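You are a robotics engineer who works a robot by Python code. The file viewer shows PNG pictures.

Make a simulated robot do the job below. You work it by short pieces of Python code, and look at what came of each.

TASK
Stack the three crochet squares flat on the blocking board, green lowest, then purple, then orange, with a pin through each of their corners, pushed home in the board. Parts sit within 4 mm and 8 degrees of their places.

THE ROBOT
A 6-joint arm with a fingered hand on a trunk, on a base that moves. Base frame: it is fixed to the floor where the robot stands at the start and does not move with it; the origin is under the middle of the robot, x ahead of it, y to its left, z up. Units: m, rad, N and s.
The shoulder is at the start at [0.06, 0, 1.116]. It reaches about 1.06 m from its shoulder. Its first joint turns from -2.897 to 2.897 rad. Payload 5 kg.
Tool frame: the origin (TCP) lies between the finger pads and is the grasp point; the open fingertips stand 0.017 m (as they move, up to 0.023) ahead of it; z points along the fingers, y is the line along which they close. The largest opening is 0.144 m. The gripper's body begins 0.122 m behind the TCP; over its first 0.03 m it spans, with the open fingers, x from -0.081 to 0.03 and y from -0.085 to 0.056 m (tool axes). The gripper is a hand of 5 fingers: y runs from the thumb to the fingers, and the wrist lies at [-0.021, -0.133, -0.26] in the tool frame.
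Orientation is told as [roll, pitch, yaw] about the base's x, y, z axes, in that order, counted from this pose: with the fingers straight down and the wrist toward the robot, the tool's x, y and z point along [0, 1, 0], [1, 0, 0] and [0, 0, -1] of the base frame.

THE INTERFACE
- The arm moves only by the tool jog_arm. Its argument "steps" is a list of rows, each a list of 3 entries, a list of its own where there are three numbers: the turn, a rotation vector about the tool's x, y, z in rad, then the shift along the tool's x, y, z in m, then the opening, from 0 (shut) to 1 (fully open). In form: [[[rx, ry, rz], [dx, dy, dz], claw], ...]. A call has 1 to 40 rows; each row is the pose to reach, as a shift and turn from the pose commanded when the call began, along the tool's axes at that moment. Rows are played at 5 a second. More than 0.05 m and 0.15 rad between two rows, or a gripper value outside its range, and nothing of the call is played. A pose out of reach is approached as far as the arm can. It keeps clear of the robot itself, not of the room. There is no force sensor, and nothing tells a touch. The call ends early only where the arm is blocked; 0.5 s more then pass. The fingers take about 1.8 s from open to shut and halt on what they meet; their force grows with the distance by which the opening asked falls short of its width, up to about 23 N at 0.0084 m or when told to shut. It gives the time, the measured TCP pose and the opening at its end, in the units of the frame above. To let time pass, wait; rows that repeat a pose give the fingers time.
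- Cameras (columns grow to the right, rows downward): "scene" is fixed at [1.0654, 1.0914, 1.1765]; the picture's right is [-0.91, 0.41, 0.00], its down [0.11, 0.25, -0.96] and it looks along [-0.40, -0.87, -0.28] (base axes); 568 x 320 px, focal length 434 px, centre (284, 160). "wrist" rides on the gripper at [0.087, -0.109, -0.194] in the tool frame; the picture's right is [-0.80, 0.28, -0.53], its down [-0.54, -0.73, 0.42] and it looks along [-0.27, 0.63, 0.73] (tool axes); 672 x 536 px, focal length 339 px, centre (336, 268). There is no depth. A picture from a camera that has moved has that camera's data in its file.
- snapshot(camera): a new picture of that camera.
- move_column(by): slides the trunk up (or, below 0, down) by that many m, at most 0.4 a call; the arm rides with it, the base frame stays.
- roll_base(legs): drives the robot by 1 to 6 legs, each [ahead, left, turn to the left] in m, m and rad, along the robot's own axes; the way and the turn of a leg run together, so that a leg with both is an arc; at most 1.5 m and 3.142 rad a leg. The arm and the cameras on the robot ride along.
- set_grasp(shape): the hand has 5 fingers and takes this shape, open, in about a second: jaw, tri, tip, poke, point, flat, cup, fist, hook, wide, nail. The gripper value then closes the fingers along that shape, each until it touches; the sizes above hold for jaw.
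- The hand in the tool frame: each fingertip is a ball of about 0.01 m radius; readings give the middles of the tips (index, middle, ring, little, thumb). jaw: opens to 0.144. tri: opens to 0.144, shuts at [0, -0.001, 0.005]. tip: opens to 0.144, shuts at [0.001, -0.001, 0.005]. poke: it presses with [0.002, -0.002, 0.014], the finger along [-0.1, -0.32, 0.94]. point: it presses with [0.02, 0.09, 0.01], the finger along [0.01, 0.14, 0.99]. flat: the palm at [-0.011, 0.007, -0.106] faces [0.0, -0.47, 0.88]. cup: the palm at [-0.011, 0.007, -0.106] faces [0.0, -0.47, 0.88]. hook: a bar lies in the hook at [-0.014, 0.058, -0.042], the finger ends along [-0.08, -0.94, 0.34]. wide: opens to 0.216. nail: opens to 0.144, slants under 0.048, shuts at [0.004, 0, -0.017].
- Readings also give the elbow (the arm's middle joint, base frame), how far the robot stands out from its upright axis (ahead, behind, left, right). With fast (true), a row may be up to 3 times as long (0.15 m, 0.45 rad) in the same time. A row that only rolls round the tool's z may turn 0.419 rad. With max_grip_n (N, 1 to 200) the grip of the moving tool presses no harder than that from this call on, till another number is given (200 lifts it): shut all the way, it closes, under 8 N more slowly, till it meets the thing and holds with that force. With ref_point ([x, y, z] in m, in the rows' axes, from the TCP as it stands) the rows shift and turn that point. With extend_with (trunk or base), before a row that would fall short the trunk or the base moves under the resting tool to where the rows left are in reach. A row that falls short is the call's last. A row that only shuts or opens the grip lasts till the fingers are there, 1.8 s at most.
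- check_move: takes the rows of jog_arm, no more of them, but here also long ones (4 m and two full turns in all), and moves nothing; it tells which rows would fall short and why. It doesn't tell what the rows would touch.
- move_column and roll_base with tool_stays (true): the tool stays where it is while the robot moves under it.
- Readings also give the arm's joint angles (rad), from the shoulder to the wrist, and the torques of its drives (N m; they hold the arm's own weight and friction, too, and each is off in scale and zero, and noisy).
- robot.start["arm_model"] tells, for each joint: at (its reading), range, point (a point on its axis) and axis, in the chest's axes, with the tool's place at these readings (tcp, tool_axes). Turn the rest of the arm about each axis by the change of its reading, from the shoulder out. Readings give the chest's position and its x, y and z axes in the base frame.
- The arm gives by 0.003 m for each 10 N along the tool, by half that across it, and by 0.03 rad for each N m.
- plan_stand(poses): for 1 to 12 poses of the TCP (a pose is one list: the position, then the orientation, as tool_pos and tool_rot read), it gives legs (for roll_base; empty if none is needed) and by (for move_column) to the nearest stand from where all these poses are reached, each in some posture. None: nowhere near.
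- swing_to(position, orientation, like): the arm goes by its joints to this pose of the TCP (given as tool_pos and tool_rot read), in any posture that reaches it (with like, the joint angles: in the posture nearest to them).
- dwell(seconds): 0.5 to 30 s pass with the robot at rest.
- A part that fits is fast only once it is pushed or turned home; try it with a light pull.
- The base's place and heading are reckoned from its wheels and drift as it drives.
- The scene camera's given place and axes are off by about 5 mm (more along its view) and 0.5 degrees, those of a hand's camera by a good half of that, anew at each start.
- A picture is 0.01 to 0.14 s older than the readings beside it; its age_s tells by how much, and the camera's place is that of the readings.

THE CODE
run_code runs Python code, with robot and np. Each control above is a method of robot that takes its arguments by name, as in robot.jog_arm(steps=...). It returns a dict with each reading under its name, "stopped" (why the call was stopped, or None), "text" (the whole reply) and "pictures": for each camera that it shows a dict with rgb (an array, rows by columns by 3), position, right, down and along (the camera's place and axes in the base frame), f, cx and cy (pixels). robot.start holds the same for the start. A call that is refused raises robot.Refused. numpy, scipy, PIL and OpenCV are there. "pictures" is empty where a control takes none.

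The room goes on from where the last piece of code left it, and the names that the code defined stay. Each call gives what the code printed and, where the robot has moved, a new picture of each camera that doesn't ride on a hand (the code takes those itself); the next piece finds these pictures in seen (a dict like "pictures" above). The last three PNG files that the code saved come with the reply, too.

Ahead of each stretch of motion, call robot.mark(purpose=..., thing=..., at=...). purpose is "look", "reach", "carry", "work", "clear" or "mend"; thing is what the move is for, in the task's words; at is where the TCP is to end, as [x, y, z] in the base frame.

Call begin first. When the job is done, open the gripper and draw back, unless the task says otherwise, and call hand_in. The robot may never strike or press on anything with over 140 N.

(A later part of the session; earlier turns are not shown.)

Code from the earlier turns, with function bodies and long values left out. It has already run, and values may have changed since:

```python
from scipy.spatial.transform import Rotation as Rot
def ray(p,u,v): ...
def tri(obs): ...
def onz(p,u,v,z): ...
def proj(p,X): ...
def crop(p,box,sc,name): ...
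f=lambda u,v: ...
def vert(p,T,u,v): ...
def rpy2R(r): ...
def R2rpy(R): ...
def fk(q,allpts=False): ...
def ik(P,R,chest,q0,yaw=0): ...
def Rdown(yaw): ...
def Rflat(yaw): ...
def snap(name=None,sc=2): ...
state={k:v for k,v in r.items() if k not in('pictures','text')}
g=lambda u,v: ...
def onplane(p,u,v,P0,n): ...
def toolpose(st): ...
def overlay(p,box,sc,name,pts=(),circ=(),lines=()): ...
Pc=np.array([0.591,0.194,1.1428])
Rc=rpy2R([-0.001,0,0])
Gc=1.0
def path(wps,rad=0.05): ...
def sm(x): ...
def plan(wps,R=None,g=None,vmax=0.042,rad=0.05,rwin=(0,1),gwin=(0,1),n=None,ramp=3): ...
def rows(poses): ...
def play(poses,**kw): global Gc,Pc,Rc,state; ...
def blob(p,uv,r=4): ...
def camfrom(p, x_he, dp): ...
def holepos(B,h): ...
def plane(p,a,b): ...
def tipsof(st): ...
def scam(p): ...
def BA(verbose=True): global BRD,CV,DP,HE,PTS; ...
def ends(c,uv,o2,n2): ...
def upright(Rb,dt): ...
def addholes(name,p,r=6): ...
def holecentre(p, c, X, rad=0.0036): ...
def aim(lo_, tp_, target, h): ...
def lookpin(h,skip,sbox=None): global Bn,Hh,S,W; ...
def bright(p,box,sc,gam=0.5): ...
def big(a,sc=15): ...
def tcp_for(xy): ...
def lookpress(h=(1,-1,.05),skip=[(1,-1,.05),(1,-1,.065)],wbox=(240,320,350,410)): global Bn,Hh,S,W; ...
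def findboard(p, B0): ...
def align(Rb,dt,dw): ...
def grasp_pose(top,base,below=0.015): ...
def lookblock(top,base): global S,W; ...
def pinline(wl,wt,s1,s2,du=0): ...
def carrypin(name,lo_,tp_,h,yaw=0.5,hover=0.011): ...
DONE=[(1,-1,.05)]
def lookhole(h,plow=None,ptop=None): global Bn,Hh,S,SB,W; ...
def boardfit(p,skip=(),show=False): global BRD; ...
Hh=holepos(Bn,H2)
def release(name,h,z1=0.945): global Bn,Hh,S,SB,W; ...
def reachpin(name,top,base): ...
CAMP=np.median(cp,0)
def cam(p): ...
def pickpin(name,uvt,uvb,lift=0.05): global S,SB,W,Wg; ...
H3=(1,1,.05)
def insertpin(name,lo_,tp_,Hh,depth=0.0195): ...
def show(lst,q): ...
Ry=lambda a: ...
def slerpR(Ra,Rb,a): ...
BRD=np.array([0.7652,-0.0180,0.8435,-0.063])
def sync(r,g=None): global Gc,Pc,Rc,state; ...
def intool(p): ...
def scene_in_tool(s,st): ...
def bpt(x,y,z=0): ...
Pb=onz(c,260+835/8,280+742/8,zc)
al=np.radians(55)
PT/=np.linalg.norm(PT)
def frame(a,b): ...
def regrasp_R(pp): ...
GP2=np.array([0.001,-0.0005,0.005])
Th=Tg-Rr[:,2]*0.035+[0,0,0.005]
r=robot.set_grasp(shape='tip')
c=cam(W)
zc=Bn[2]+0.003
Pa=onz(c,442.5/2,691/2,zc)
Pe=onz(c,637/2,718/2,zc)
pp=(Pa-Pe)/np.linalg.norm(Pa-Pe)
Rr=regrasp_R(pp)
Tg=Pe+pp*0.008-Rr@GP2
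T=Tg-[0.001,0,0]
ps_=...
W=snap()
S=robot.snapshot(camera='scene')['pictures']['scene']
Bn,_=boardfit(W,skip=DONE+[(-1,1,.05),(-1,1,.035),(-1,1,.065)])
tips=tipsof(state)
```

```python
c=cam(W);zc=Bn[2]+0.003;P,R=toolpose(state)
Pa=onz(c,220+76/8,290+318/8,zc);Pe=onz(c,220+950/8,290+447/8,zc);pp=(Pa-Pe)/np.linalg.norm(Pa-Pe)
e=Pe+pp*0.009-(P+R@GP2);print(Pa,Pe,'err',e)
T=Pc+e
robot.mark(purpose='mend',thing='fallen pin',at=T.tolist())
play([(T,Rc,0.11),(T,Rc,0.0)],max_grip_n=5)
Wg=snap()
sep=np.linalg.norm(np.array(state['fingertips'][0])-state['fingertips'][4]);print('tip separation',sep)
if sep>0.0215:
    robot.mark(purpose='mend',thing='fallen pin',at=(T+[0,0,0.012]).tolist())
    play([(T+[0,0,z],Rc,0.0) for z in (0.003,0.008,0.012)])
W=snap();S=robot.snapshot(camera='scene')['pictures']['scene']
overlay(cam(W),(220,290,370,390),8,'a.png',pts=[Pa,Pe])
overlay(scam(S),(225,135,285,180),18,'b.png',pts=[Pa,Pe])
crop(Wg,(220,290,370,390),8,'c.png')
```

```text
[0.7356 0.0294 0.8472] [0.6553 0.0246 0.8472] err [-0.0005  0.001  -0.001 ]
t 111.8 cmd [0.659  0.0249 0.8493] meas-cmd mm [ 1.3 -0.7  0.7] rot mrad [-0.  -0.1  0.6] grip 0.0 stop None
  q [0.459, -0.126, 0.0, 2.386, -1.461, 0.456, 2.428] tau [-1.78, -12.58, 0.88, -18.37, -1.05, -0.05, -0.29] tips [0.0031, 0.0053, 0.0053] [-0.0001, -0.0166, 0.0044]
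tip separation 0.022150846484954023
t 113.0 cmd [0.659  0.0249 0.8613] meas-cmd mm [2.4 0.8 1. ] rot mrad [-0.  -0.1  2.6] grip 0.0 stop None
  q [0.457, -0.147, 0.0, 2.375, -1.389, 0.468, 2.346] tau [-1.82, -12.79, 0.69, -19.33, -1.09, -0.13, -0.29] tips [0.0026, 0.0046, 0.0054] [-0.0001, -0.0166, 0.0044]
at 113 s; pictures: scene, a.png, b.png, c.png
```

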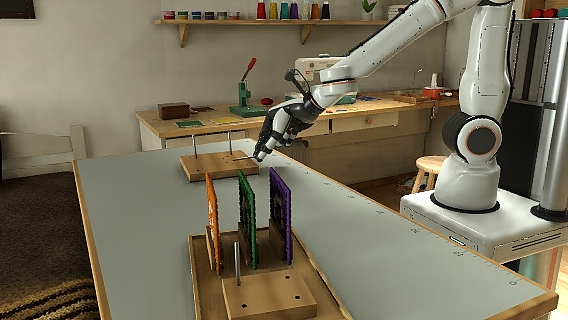

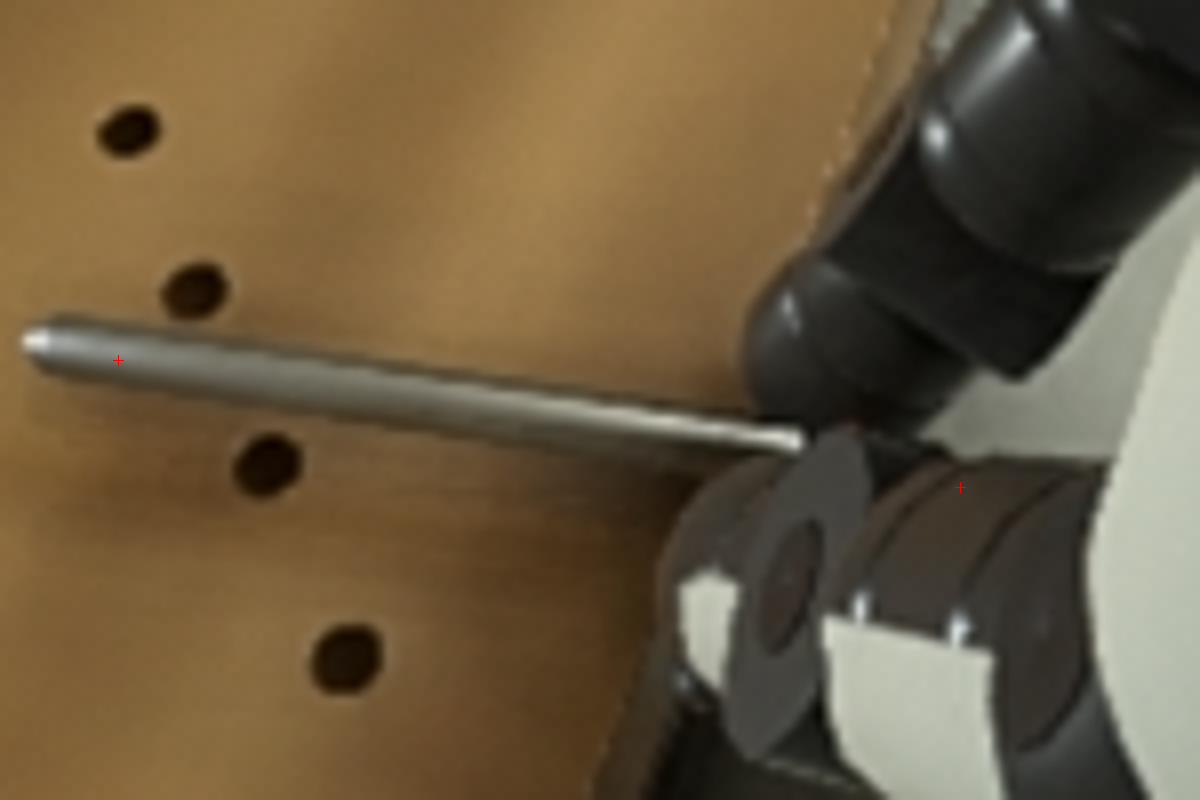

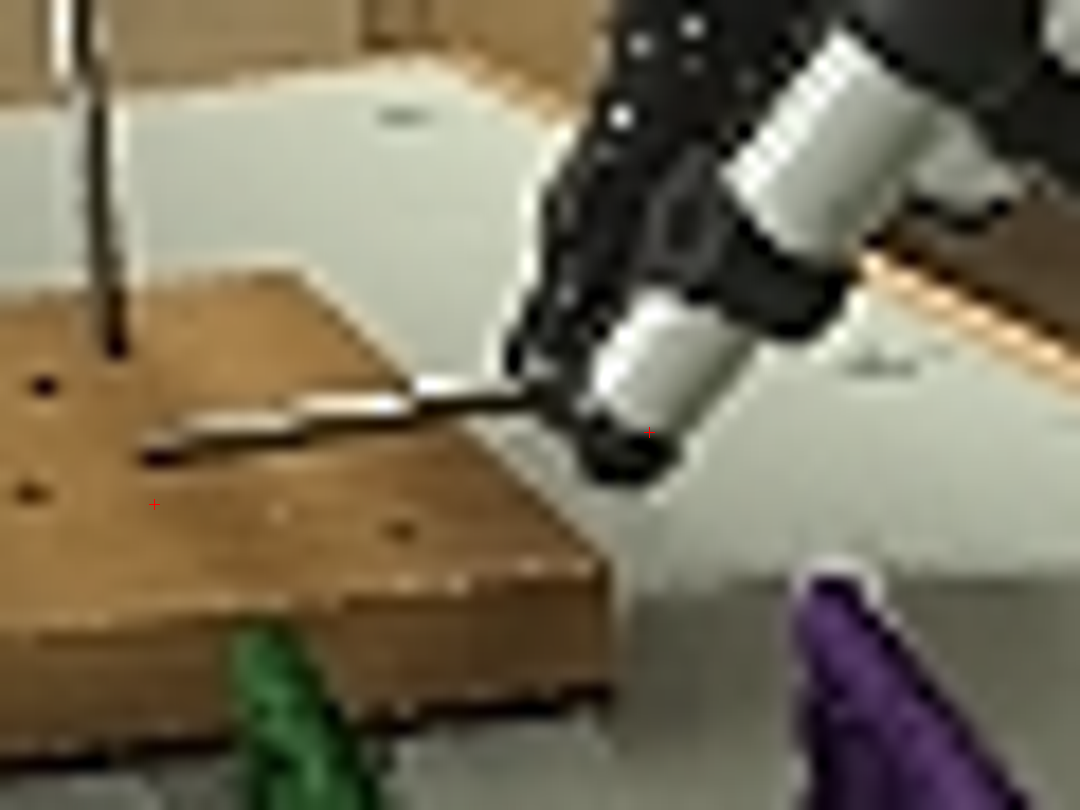

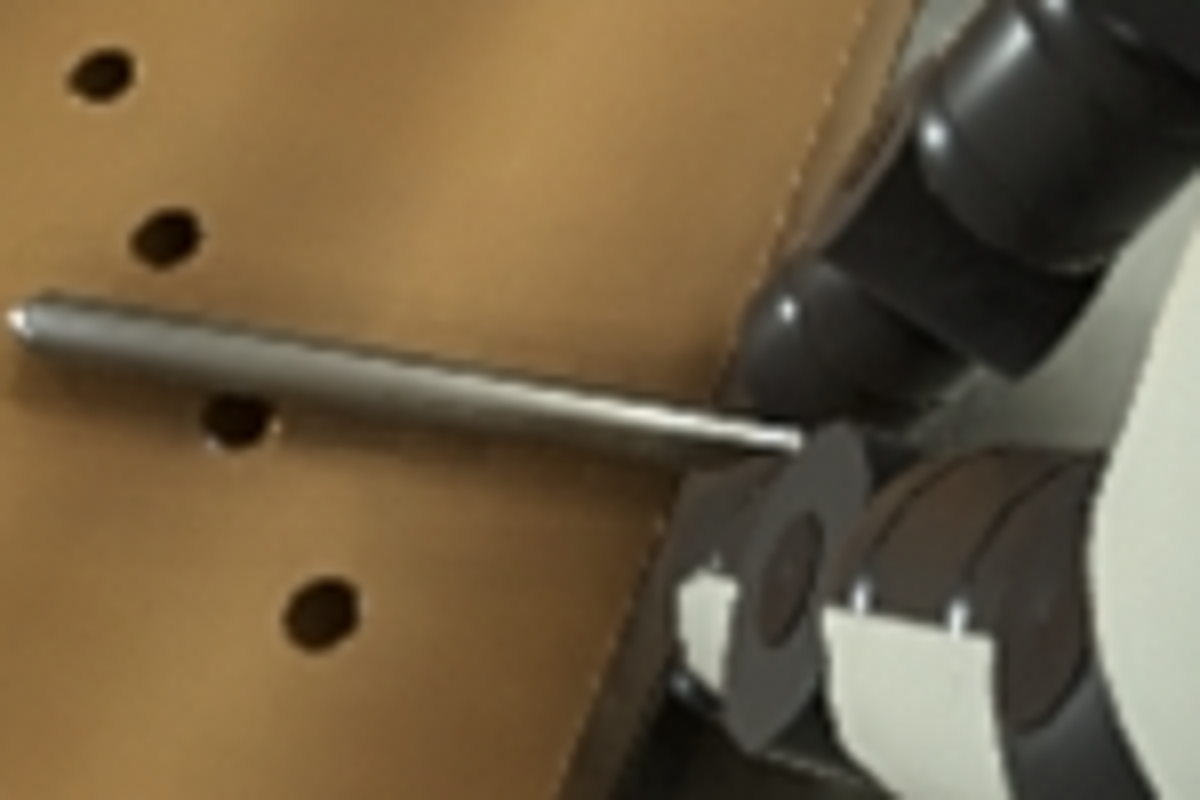

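```python
c=cam(W);s=scam(S);P,R=toolpose(state)
def sref(uv): return (uv[0]+0.0,uv[1]+0.0)
X,e=tri([(c,220+55/8,290+346/8),(s,225+152/18,135+456/18)]);print(X,e,R.T@(X-P))
o2,n2=plane(s,(225+152/18,135+456/18),(225+500/18,135+393/18))
Y=onplane(c,220+720/8,290+440/8,o2,n2);print(Y,R.T@(Y-P))
G=np.mean([state['fingertips'][0],state['fingertips'][4]],0)+[0,0.001,0]
xt,yt=R.T@(X-P),R.T@(Y-P);pd=(xt-yt)/np.linalg.norm(xt-yt);print('dir',pd,'len',(xt-G)@pd,'miss',xt-G-pd*((xt-G)@pd))
cg=cam(Wg);Pg,Rg_=toolpose(Wg['state'])
a_,b_=[Rg_.T@(onz(cg,220+u/8,290+v/8,0.8470)-Pg) for u,v in ((38,321),(700,435))];pd0=(a_-b_)/np.linalg.norm(a_-b_);print(a_,b_,pd0,(a_-G)@pd0,a_-G-pd0*((a_-G)@pd0))
ch=np.array(state['chest position'])
pdir=(xt-G)/np.linalg.norm(xt-G);plow=xt
for yi in (-0.6,-0.3,0):
    Ri=upright(Rdown(yi)@Ry(np.radians(-53)),pdir);T=holepos(BRD,(1,1,.05))+[0,0,.012]-Ri@plow
    print(yi,T,'cam',T+Ri@CAMP,np.degrees(np.linalg.norm(Rot.from_matrix(Rc.T@Ri).as_rotvec())))
    show([('',Pc+(T-Pc)*a+[0,0,0.03*np.sin(np.pi*a)],slerpR(Rc,Ri,a)) for a in (.2,.4,.6,.8,1)],state['joint angles'])
```

```text
[0.7372 0.0338 0.8561] [0.00025509272415302867, 0.00025509272415307583] [ 0.0581 -0.012   0.0482]
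[0.6753 0.0305 0.8583] [ 0.0089 -0.0055  0.011 ]
dir [ 0.7931 -0.1053  0.5999] len 0.07180679770702392 miss [-0.0001  0.0006  0.0003]
[ 0.061  -0.0114  0.0464] [ 0.0107 -0.006   0.0112] [ 0.8159 -0.0886  0.5714] 0.07296603634543516 [ 0.0002  0.0001 -0.0002]
-0.6 [0.8238 0.0287 0.9317] cam [0.8468 0.2632 0.9691] 99.74692071797347
 [ 0.35 -0.06  0.    2.15 -1.24  0.74  1.76] 0.0
 [ 0.26  0.08  0.    1.93 -1.28  0.98  1.34] 0.0
 [ 0.18  0.23  0.    1.73 -1.39  1.18  0.98] 0.0
 [ 0.12  0.39  0.    1.55 -1.51  1.32  0.66] 0.0
 [ 0.07  0.54  0.    1.41 -1.64  1.4   0.37] 0.0
-0.3 [0.8236 0.0304 0.9317] cam [0.7762 0.2612 0.9691] 107.85287177748259
 [ 0.36 -0.08  0.    2.2  -1.32  0.67  1.83] 0.0
 [ 0.27  0.02  0.    2.03 -1.36  0.83  1.42] 0.0
 [ 0.2   0.13  0.    1.89 -1.45  0.94  1.08] 0.0
 [ 0.14  0.24  0.    1.78 -1.55  1.    0.78] 0.0
 [ 0.1   0.35  0.    1.69 -1.65  1.02  0.51] 0.0
0 [0.8228 0.0319 0.9317] cam [0.7094 0.2383 0.9691] 117.34282105218118
 [ 0.37 -0.1   0.    2.24 -1.42  0.6   1.92] 0.0
 [ 0.3  -0.04  0.    2.12 -1.49  0.67  1.55] 0.0
 [ 0.25  0.04  0.    2.03 -1.58  0.69  1.23] 0.0
 [ 0.21  0.12  0.    1.96 -1.67  0.67  0.94] 0.0
 [ 0.18  0.2   0.    1.9  -1.76  0.62  0.66] 0.0
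at 113 s; pictures: none, as the robot has not moved
```

```python
Ri=upright(Rdown(0.22)@Ry(np.radians(-53)),pdir)
tip0=Pc+Rc@plow;tip1=holepos(BRD,H3)+[0,0,.012]-[0.0015,0,0]
N=22;w=np.minimum(1,np.minimum(np.arange(1,N+1),np.arange(N,0,-1))/4.);us=np.cumsum(w)/w.sum();ps_=[]
for a in us:
    R_=slerpR(Rc,Ri,min(1,a/0.93));tip=tip0+(tip1-tip0)*sm(a/0.9)+[0,0,0.025*np.sin(np.pi*a)]
    ps_.append((tip-R_@plow,R_,0.0))
show([('',p_,r_) for p_,r_,_ in ps_[::4]+ps_[-1:]],state['joint angles'])
print(robot.check_move(steps=rows(ps_))['text'][:200])
robot.mark(purpose='mend',thing='fallen pin',at=ps_[-1][0].tolist())
play(ps_)
def lookhole2(h,wb=(205,285,295,355)):
    global W,S,Bn,Hh,SB
    W=snap('c.png');S=robot.snapshot(camera='scene')['pictures']['scene']
    Bn,_=boardfit(W,skip=DONE+[h]);Hh=holepos(Bn,h);P,R=toolpose(state)
    print('hole',Hh,'expected tip',P+R@plow-Hh,'tcp',P-Hh)
    overlay(cam(W),wb,13,'a.png',pts=[Hh,P+R@plow],lines=[[Hh,Hh+[0,0,0.09]]])
    SB=(186,128)
    overlay(scam(S),(186,128,221,178),20,'b.png',pts=[holepos(BRD,h)+[0.001,0,z] for z in (0,.03,.06)])
lookhole2(H3)
```

```text
[ 0.45 -0.15  0.    2.37 -1.4   0.47  2.32] 0.0
 [ 0.45 -0.14  0.    2.3  -1.5   0.48  2.  ] 0.0
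 [ 0.41 -0.08  0.    2.17 -1.62  0.47  1.64] 0.0
 [ 0.35  0.01  0.    2.06 -1.74  0.43  1.31] 0.0
 [ 0.3   0.09  0.    1.99 -1.88  0.35  1.01] 0.0
 [ 0.28  0.12  0.    2.   -2.    0.31  0.92] 0.0
 [ 0.28  0.12  0.    2.   -2.01  0.31  0.93] 0.0
every row is in reach
fingertips at the last pose, as now bent (base frame): [[0.828, 0.031, 0.927], [0.8, 0.087, 0.99], [0.796, 0.078, 1.014], [0.795, 0.075, 1.031], [0.807, 0.026, 0.927]]
t 118.0 cmd [0.8205 0.0328 0.9317] meas-cmd mm [1.3 0.4 0.6] rot mrad [ 1.4 -1.2 -1.6] grip 0.0 stop None
  q [0.283, 0.119, 0.0, 2.002, -2.012, 0.311, 0.927] tau [-1.64, -21.36, 0.57, -20.88, -0.5, 1.22, -0.11] tips [0.0029, 0.0056, 0.0065] [0.0008, -0.0155, 0.0052]
boardfit n 12 r 0.00315 rms px 0.16 [ 0.7645 -0.0183  0.8447 -0.0605]
hole [0.8174 0.0286 0.8447] expected tip [0.0007 0.0006 0.0113] tcp [0.0044 0.0046 0.0876]
at 118 s; pictures: scene, c.png, a.png, b.png
```

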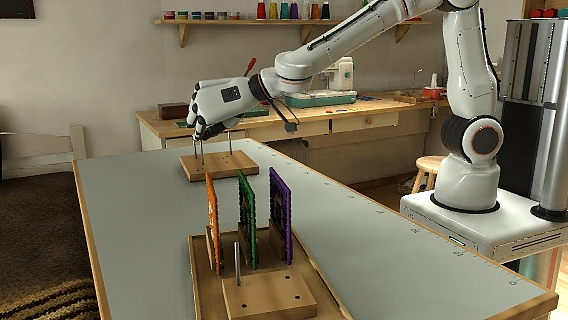

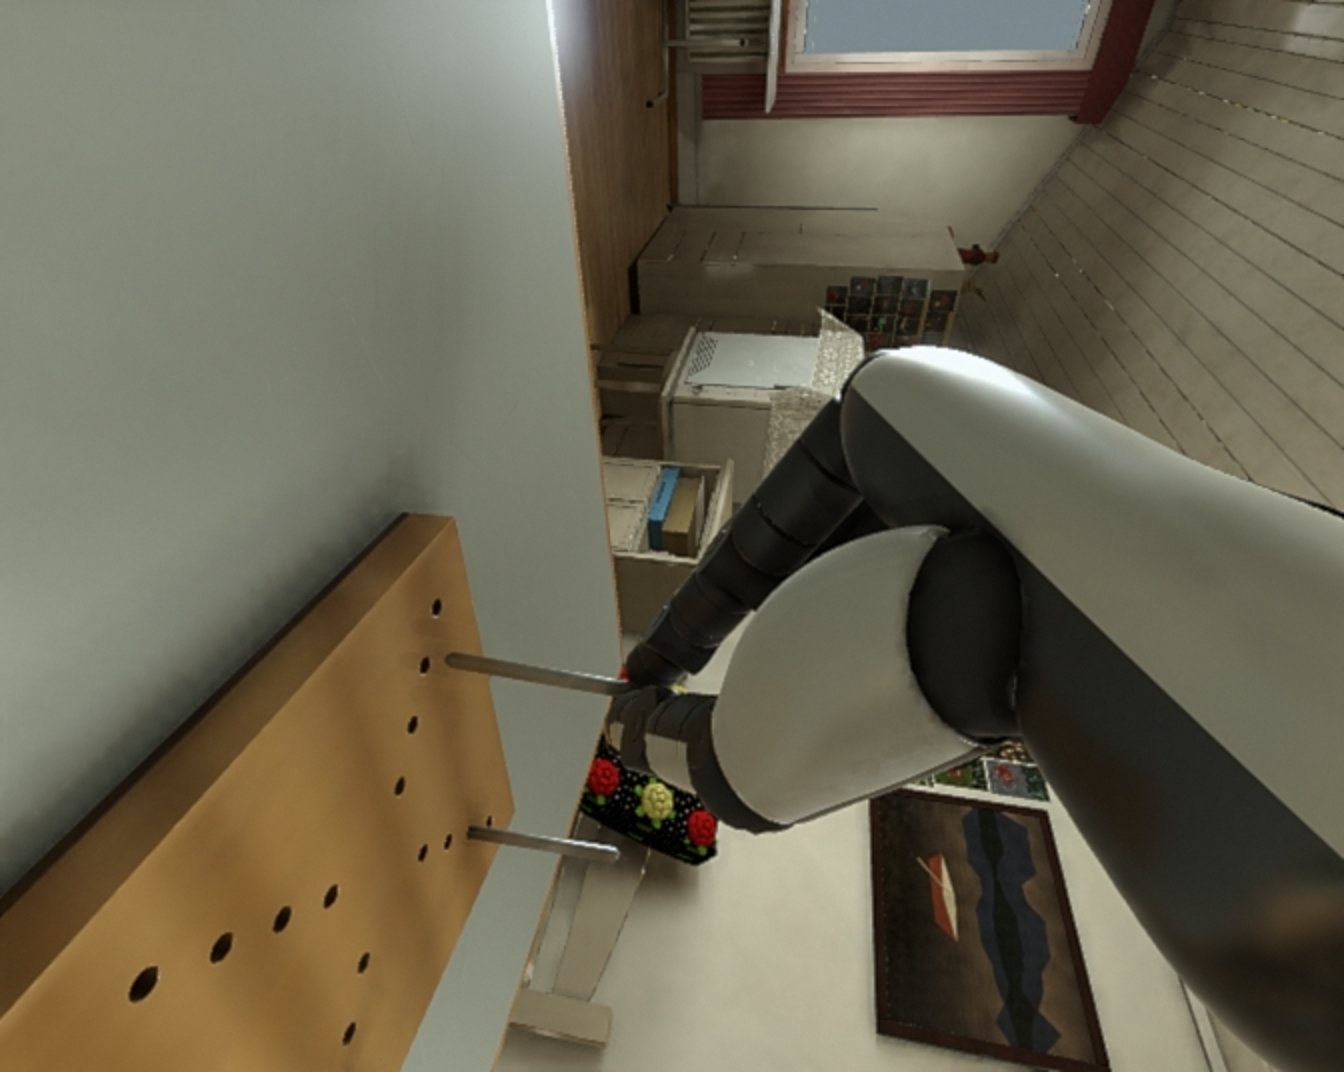

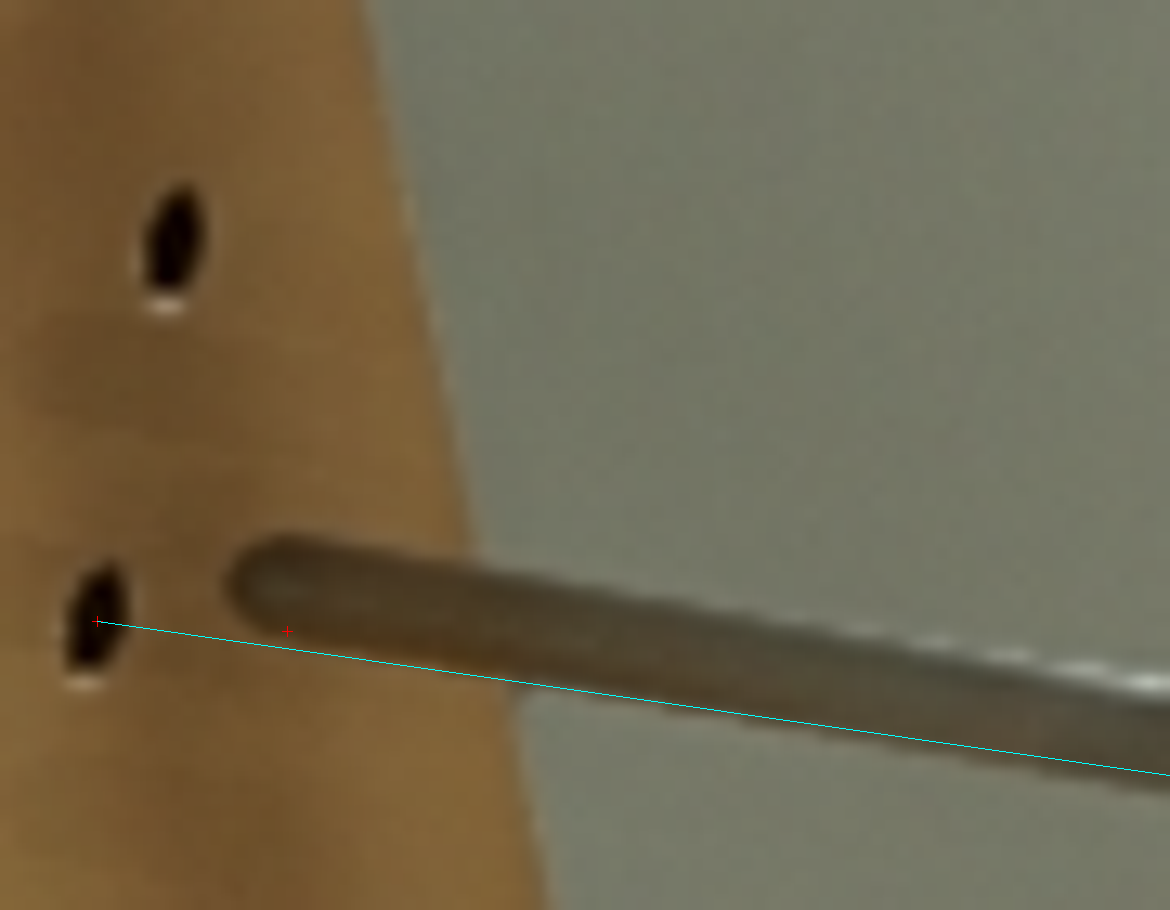

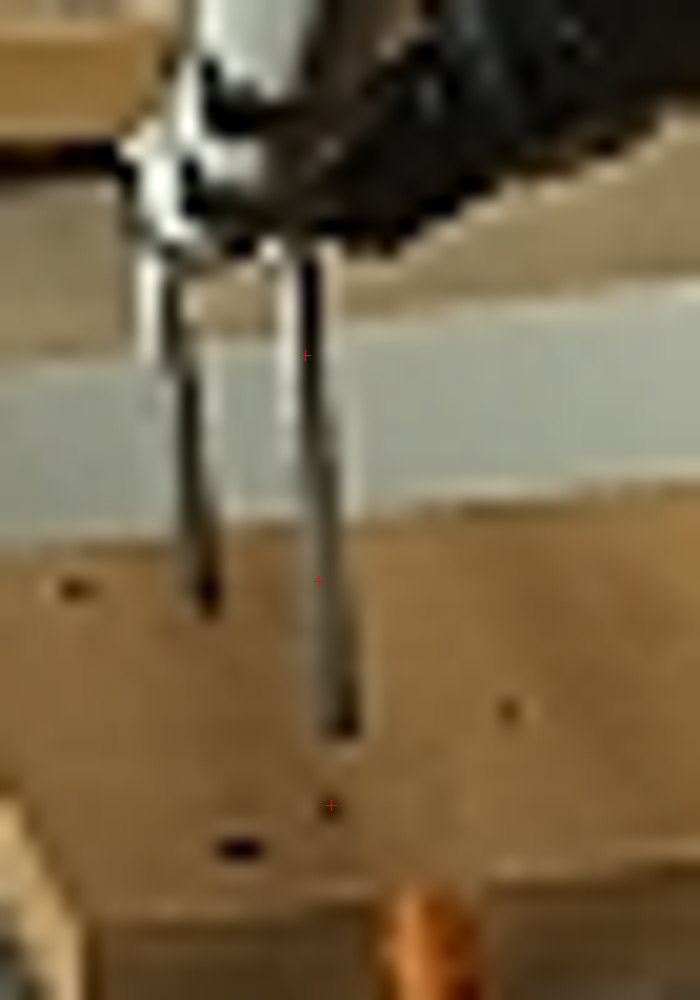

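```python
def scene_local(Hh,uvh):
    s=scam(S);d=np.array(uvh)-proj(s,Hh);s['cx']+=d[0];s['cy']+=d[1];return s
sp_=lambda u,v:(186+u/20,128+v/20)
s=scene_local(Hh,sp_(331,806));c=cam(W)
o2,n2=plane(s,sp_(303,280),sp_(338,730))
lo_=onplane(c,205+272/13,285+582/13,o2,n2);tp_=onplane(c,205+1160/13,285+738/13,o2,n2)
print('plane',lo_-Hh,tp_-Hh,'scene v',(proj(s,lo_)-[186,128])*20)
P,R=toolpose(state);G=P+R@(np.mean([state['fingertips'][0],state['fingertips'][4]],0)+[0,0.001,0]);print('grip',G-Hh,np.linalg.norm(G-lo_))
for z in (.010,.011,.012): print(onz(c,205+272/13,285+582/13,Hh[2]+z)-Hh)
```

```text
plane [-0.0002  0.0055  0.0119] [0.0001 0.0027 0.0624] scene v [337.8922 728.6138]
grip [0.0018 0.0004 0.0822] 0.07049016016051429
[0.0024 0.0025 0.01  ]
[0.001  0.0041 0.011 ]
[-0.0003  0.0056  0.012 ]
at 118 s; pictures: none, as the robot has not moved
```

```python
lo_=Hh+[0.0007,0.0044,0.0112];tp_=Hh+[0.0010,0.0008,0.0822]
plow=R.T@(lo_-P)
T,RI=aim(lo_,tp_,Hh,0.005)
robot.mark(purpose='mend',thing='fallen pin',at=T.tolist())
play(plan([T],R=RI,n=4,ramp=1))
lookhole2(H3)
```

```text
t 119.2 cmd [0.8195 0.0323 0.9255] meas-cmd mm [ 1.  -0.5  0.6] rot mrad [1.5 5.  5.8] grip 0.0 stop None
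  q [0.271, 0.126, 0.0, 2.028, -2.162, 0.367, 1.016] tau [-1.1, -21.66, 0.62, -20.15, -0.64, 1.61, 0.0] tips [0.0029, 0.0056, 0.0065] [0.0008, -0.0155, 0.0052]
boardfit n 12 r 0.00311 rms px 0.18 [ 0.7645 -0.0197  0.8442 -0.0617]
hole [0.8175 0.0272 0.8442] expected tip [-0.0008  0.0006  0.0056] tcp [0.003  0.0046 0.0819]
at 119 s; pictures: scene, c.png, a.png, b.png
```

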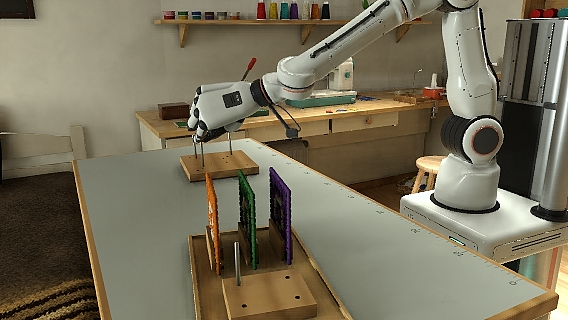

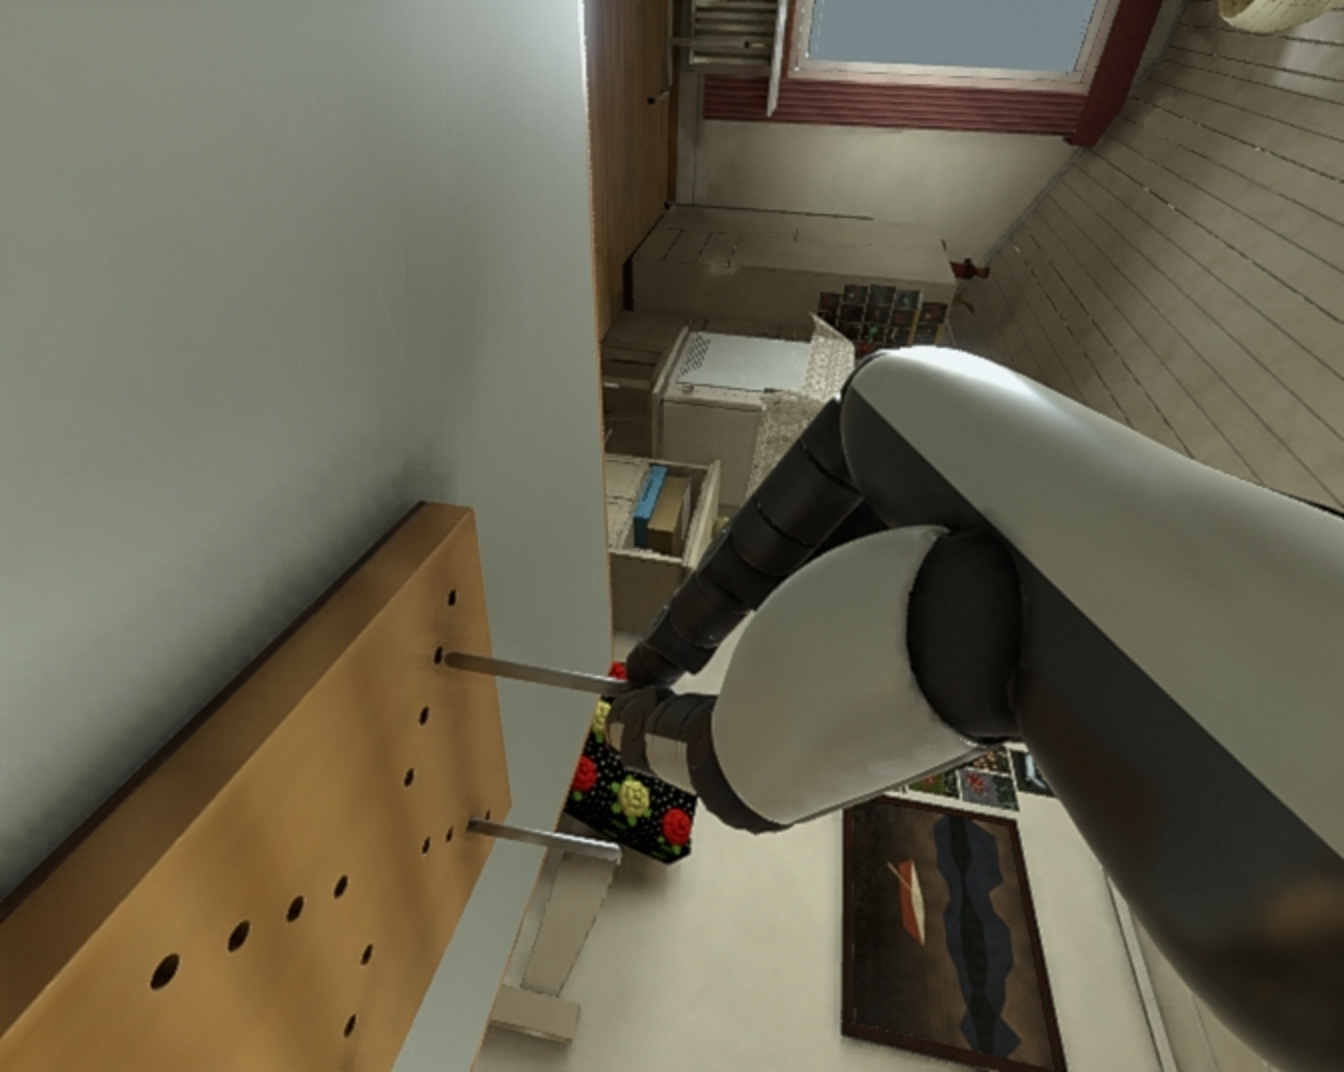

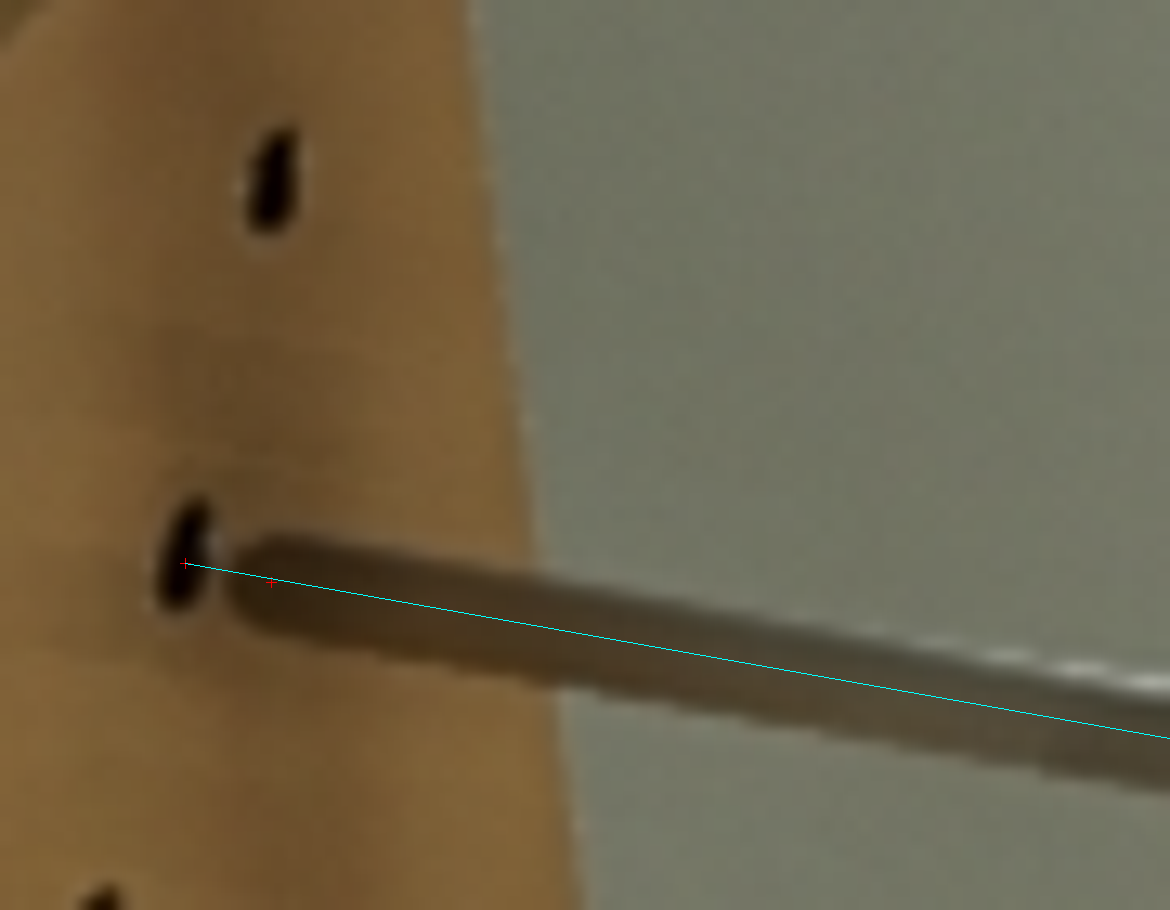

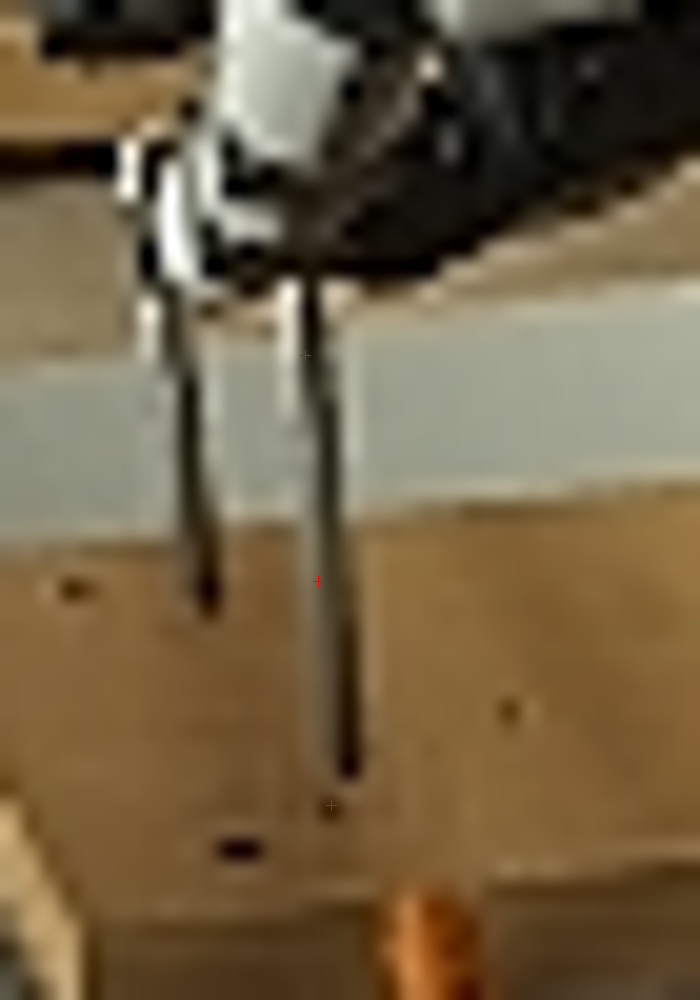

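```python
T=Pc+[0.001,0,0]
robot.mark(purpose='work',thing='fallen pin',at=(T-[0,0,0.006]).tolist())
play([(T-[0,0,z],Rc,0.0) for z in (0.0005,0.002,0.004,0.006)])
lookhole2(H3)
```

```text
t 120.4 cmd [0.8205 0.0323 0.9195] meas-cmd mm [2.1 1.1 0.4] rot mrad [1.5 5.  5.8] grip 0.0 stop None
  q [0.269, 0.134, 0.0, 2.032, -2.192, 0.375, 1.044] tau [-2.3, -21.68, 0.46, -20.48, -0.71, 1.71, 0.07] tips [0.0029, 0.0056, 0.0065] [0.0008, -0.0155, 0.0052]
boardfit n 12 r 0.00312 rms px 0.15 [ 0.7657 -0.0189  0.8432 -0.0615]
hole [0.8186 0.0279 0.8432] expected tip [0.0002 0.0014 0.0004] tcp [0.004  0.0055 0.0767]
at 120 s; pictures: scene, c.png, a.png, b.png
```

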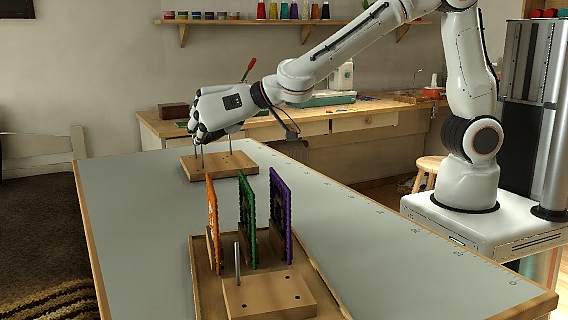

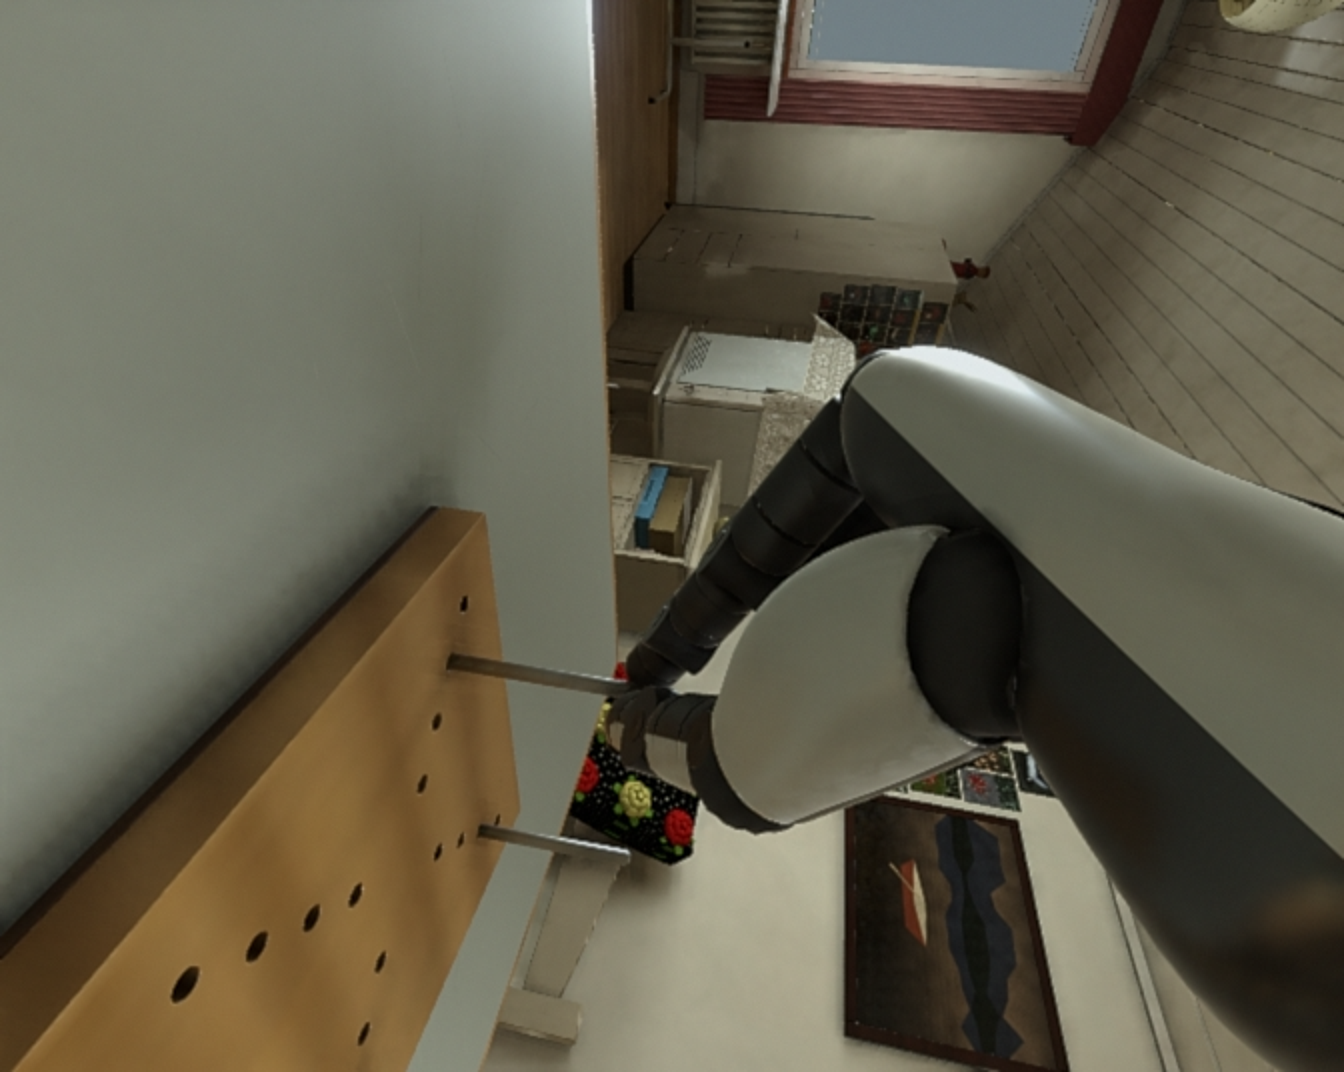

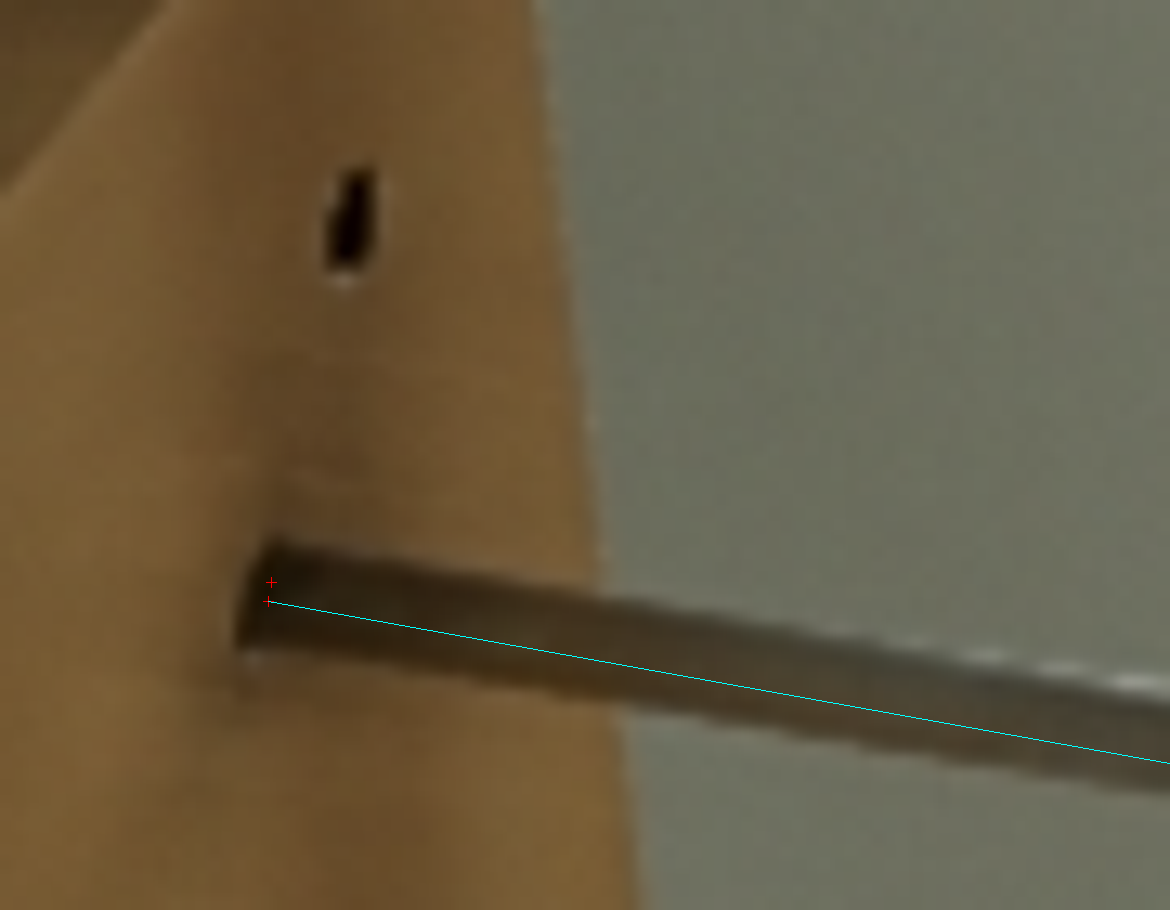

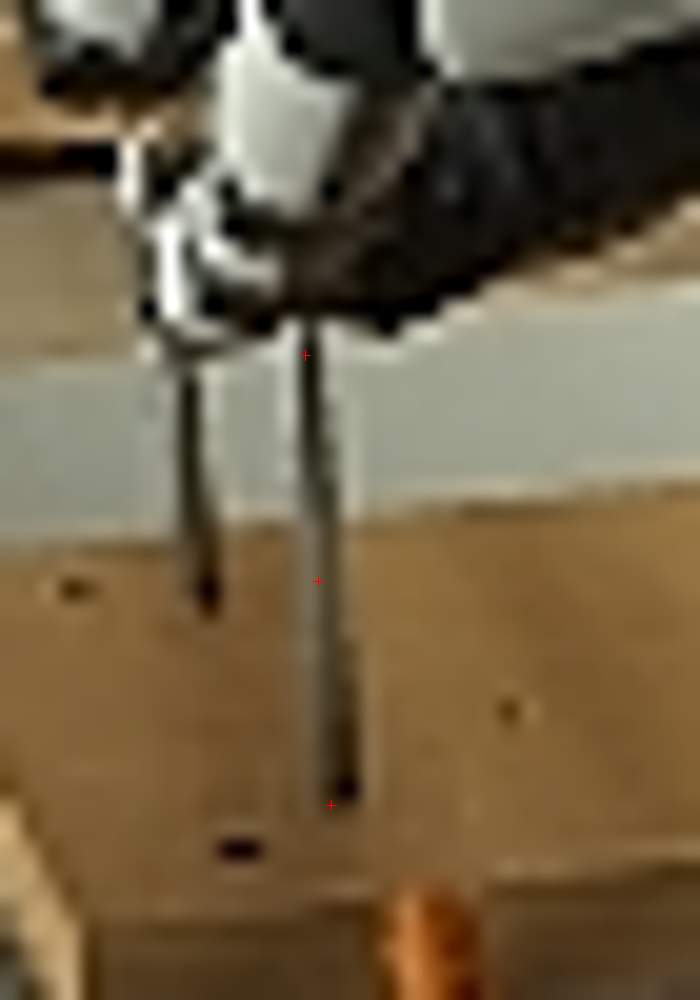

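```python
T=Pc.copy()
robot.mark(purpose='work',thing='fallen pin',at=(T-[0,0,0.018]).tolist())
play([(T-[0,0,z],Rc,0.0) for z in (0.002,0.006,0.010,0.014,0.0165,0.018)])
lookhole2(H3)
Wb=W
```

```text
t 121.8 cmd [0.8205 0.0323 0.9015] meas-cmd mm [2.3 1.3 1.6] rot mrad [0.8 3.8 5.7] grip 0.0 stop None
  q [0.269, 0.162, 0.0, 2.047, -2.307, 0.405, 1.148] tau [-1.06, -19.52, 1.04, -17.77, -0.36, 1.38, 0.13] tips [0.0029, 0.0056, 0.0065] [0.0004, -0.0164, 0.0037]
boardfit n 11 r 0.00316 rms px 0.2 [ 0.7657 -0.0185  0.8437 -0.0602]
hole [0.8186 0.0284 0.8437] expected tip [ 0.0005  0.0011 -0.0169] tcp [0.0042 0.0052 0.0594]
at 122 s; pictures: scene, c.png, a.png, b.png
```

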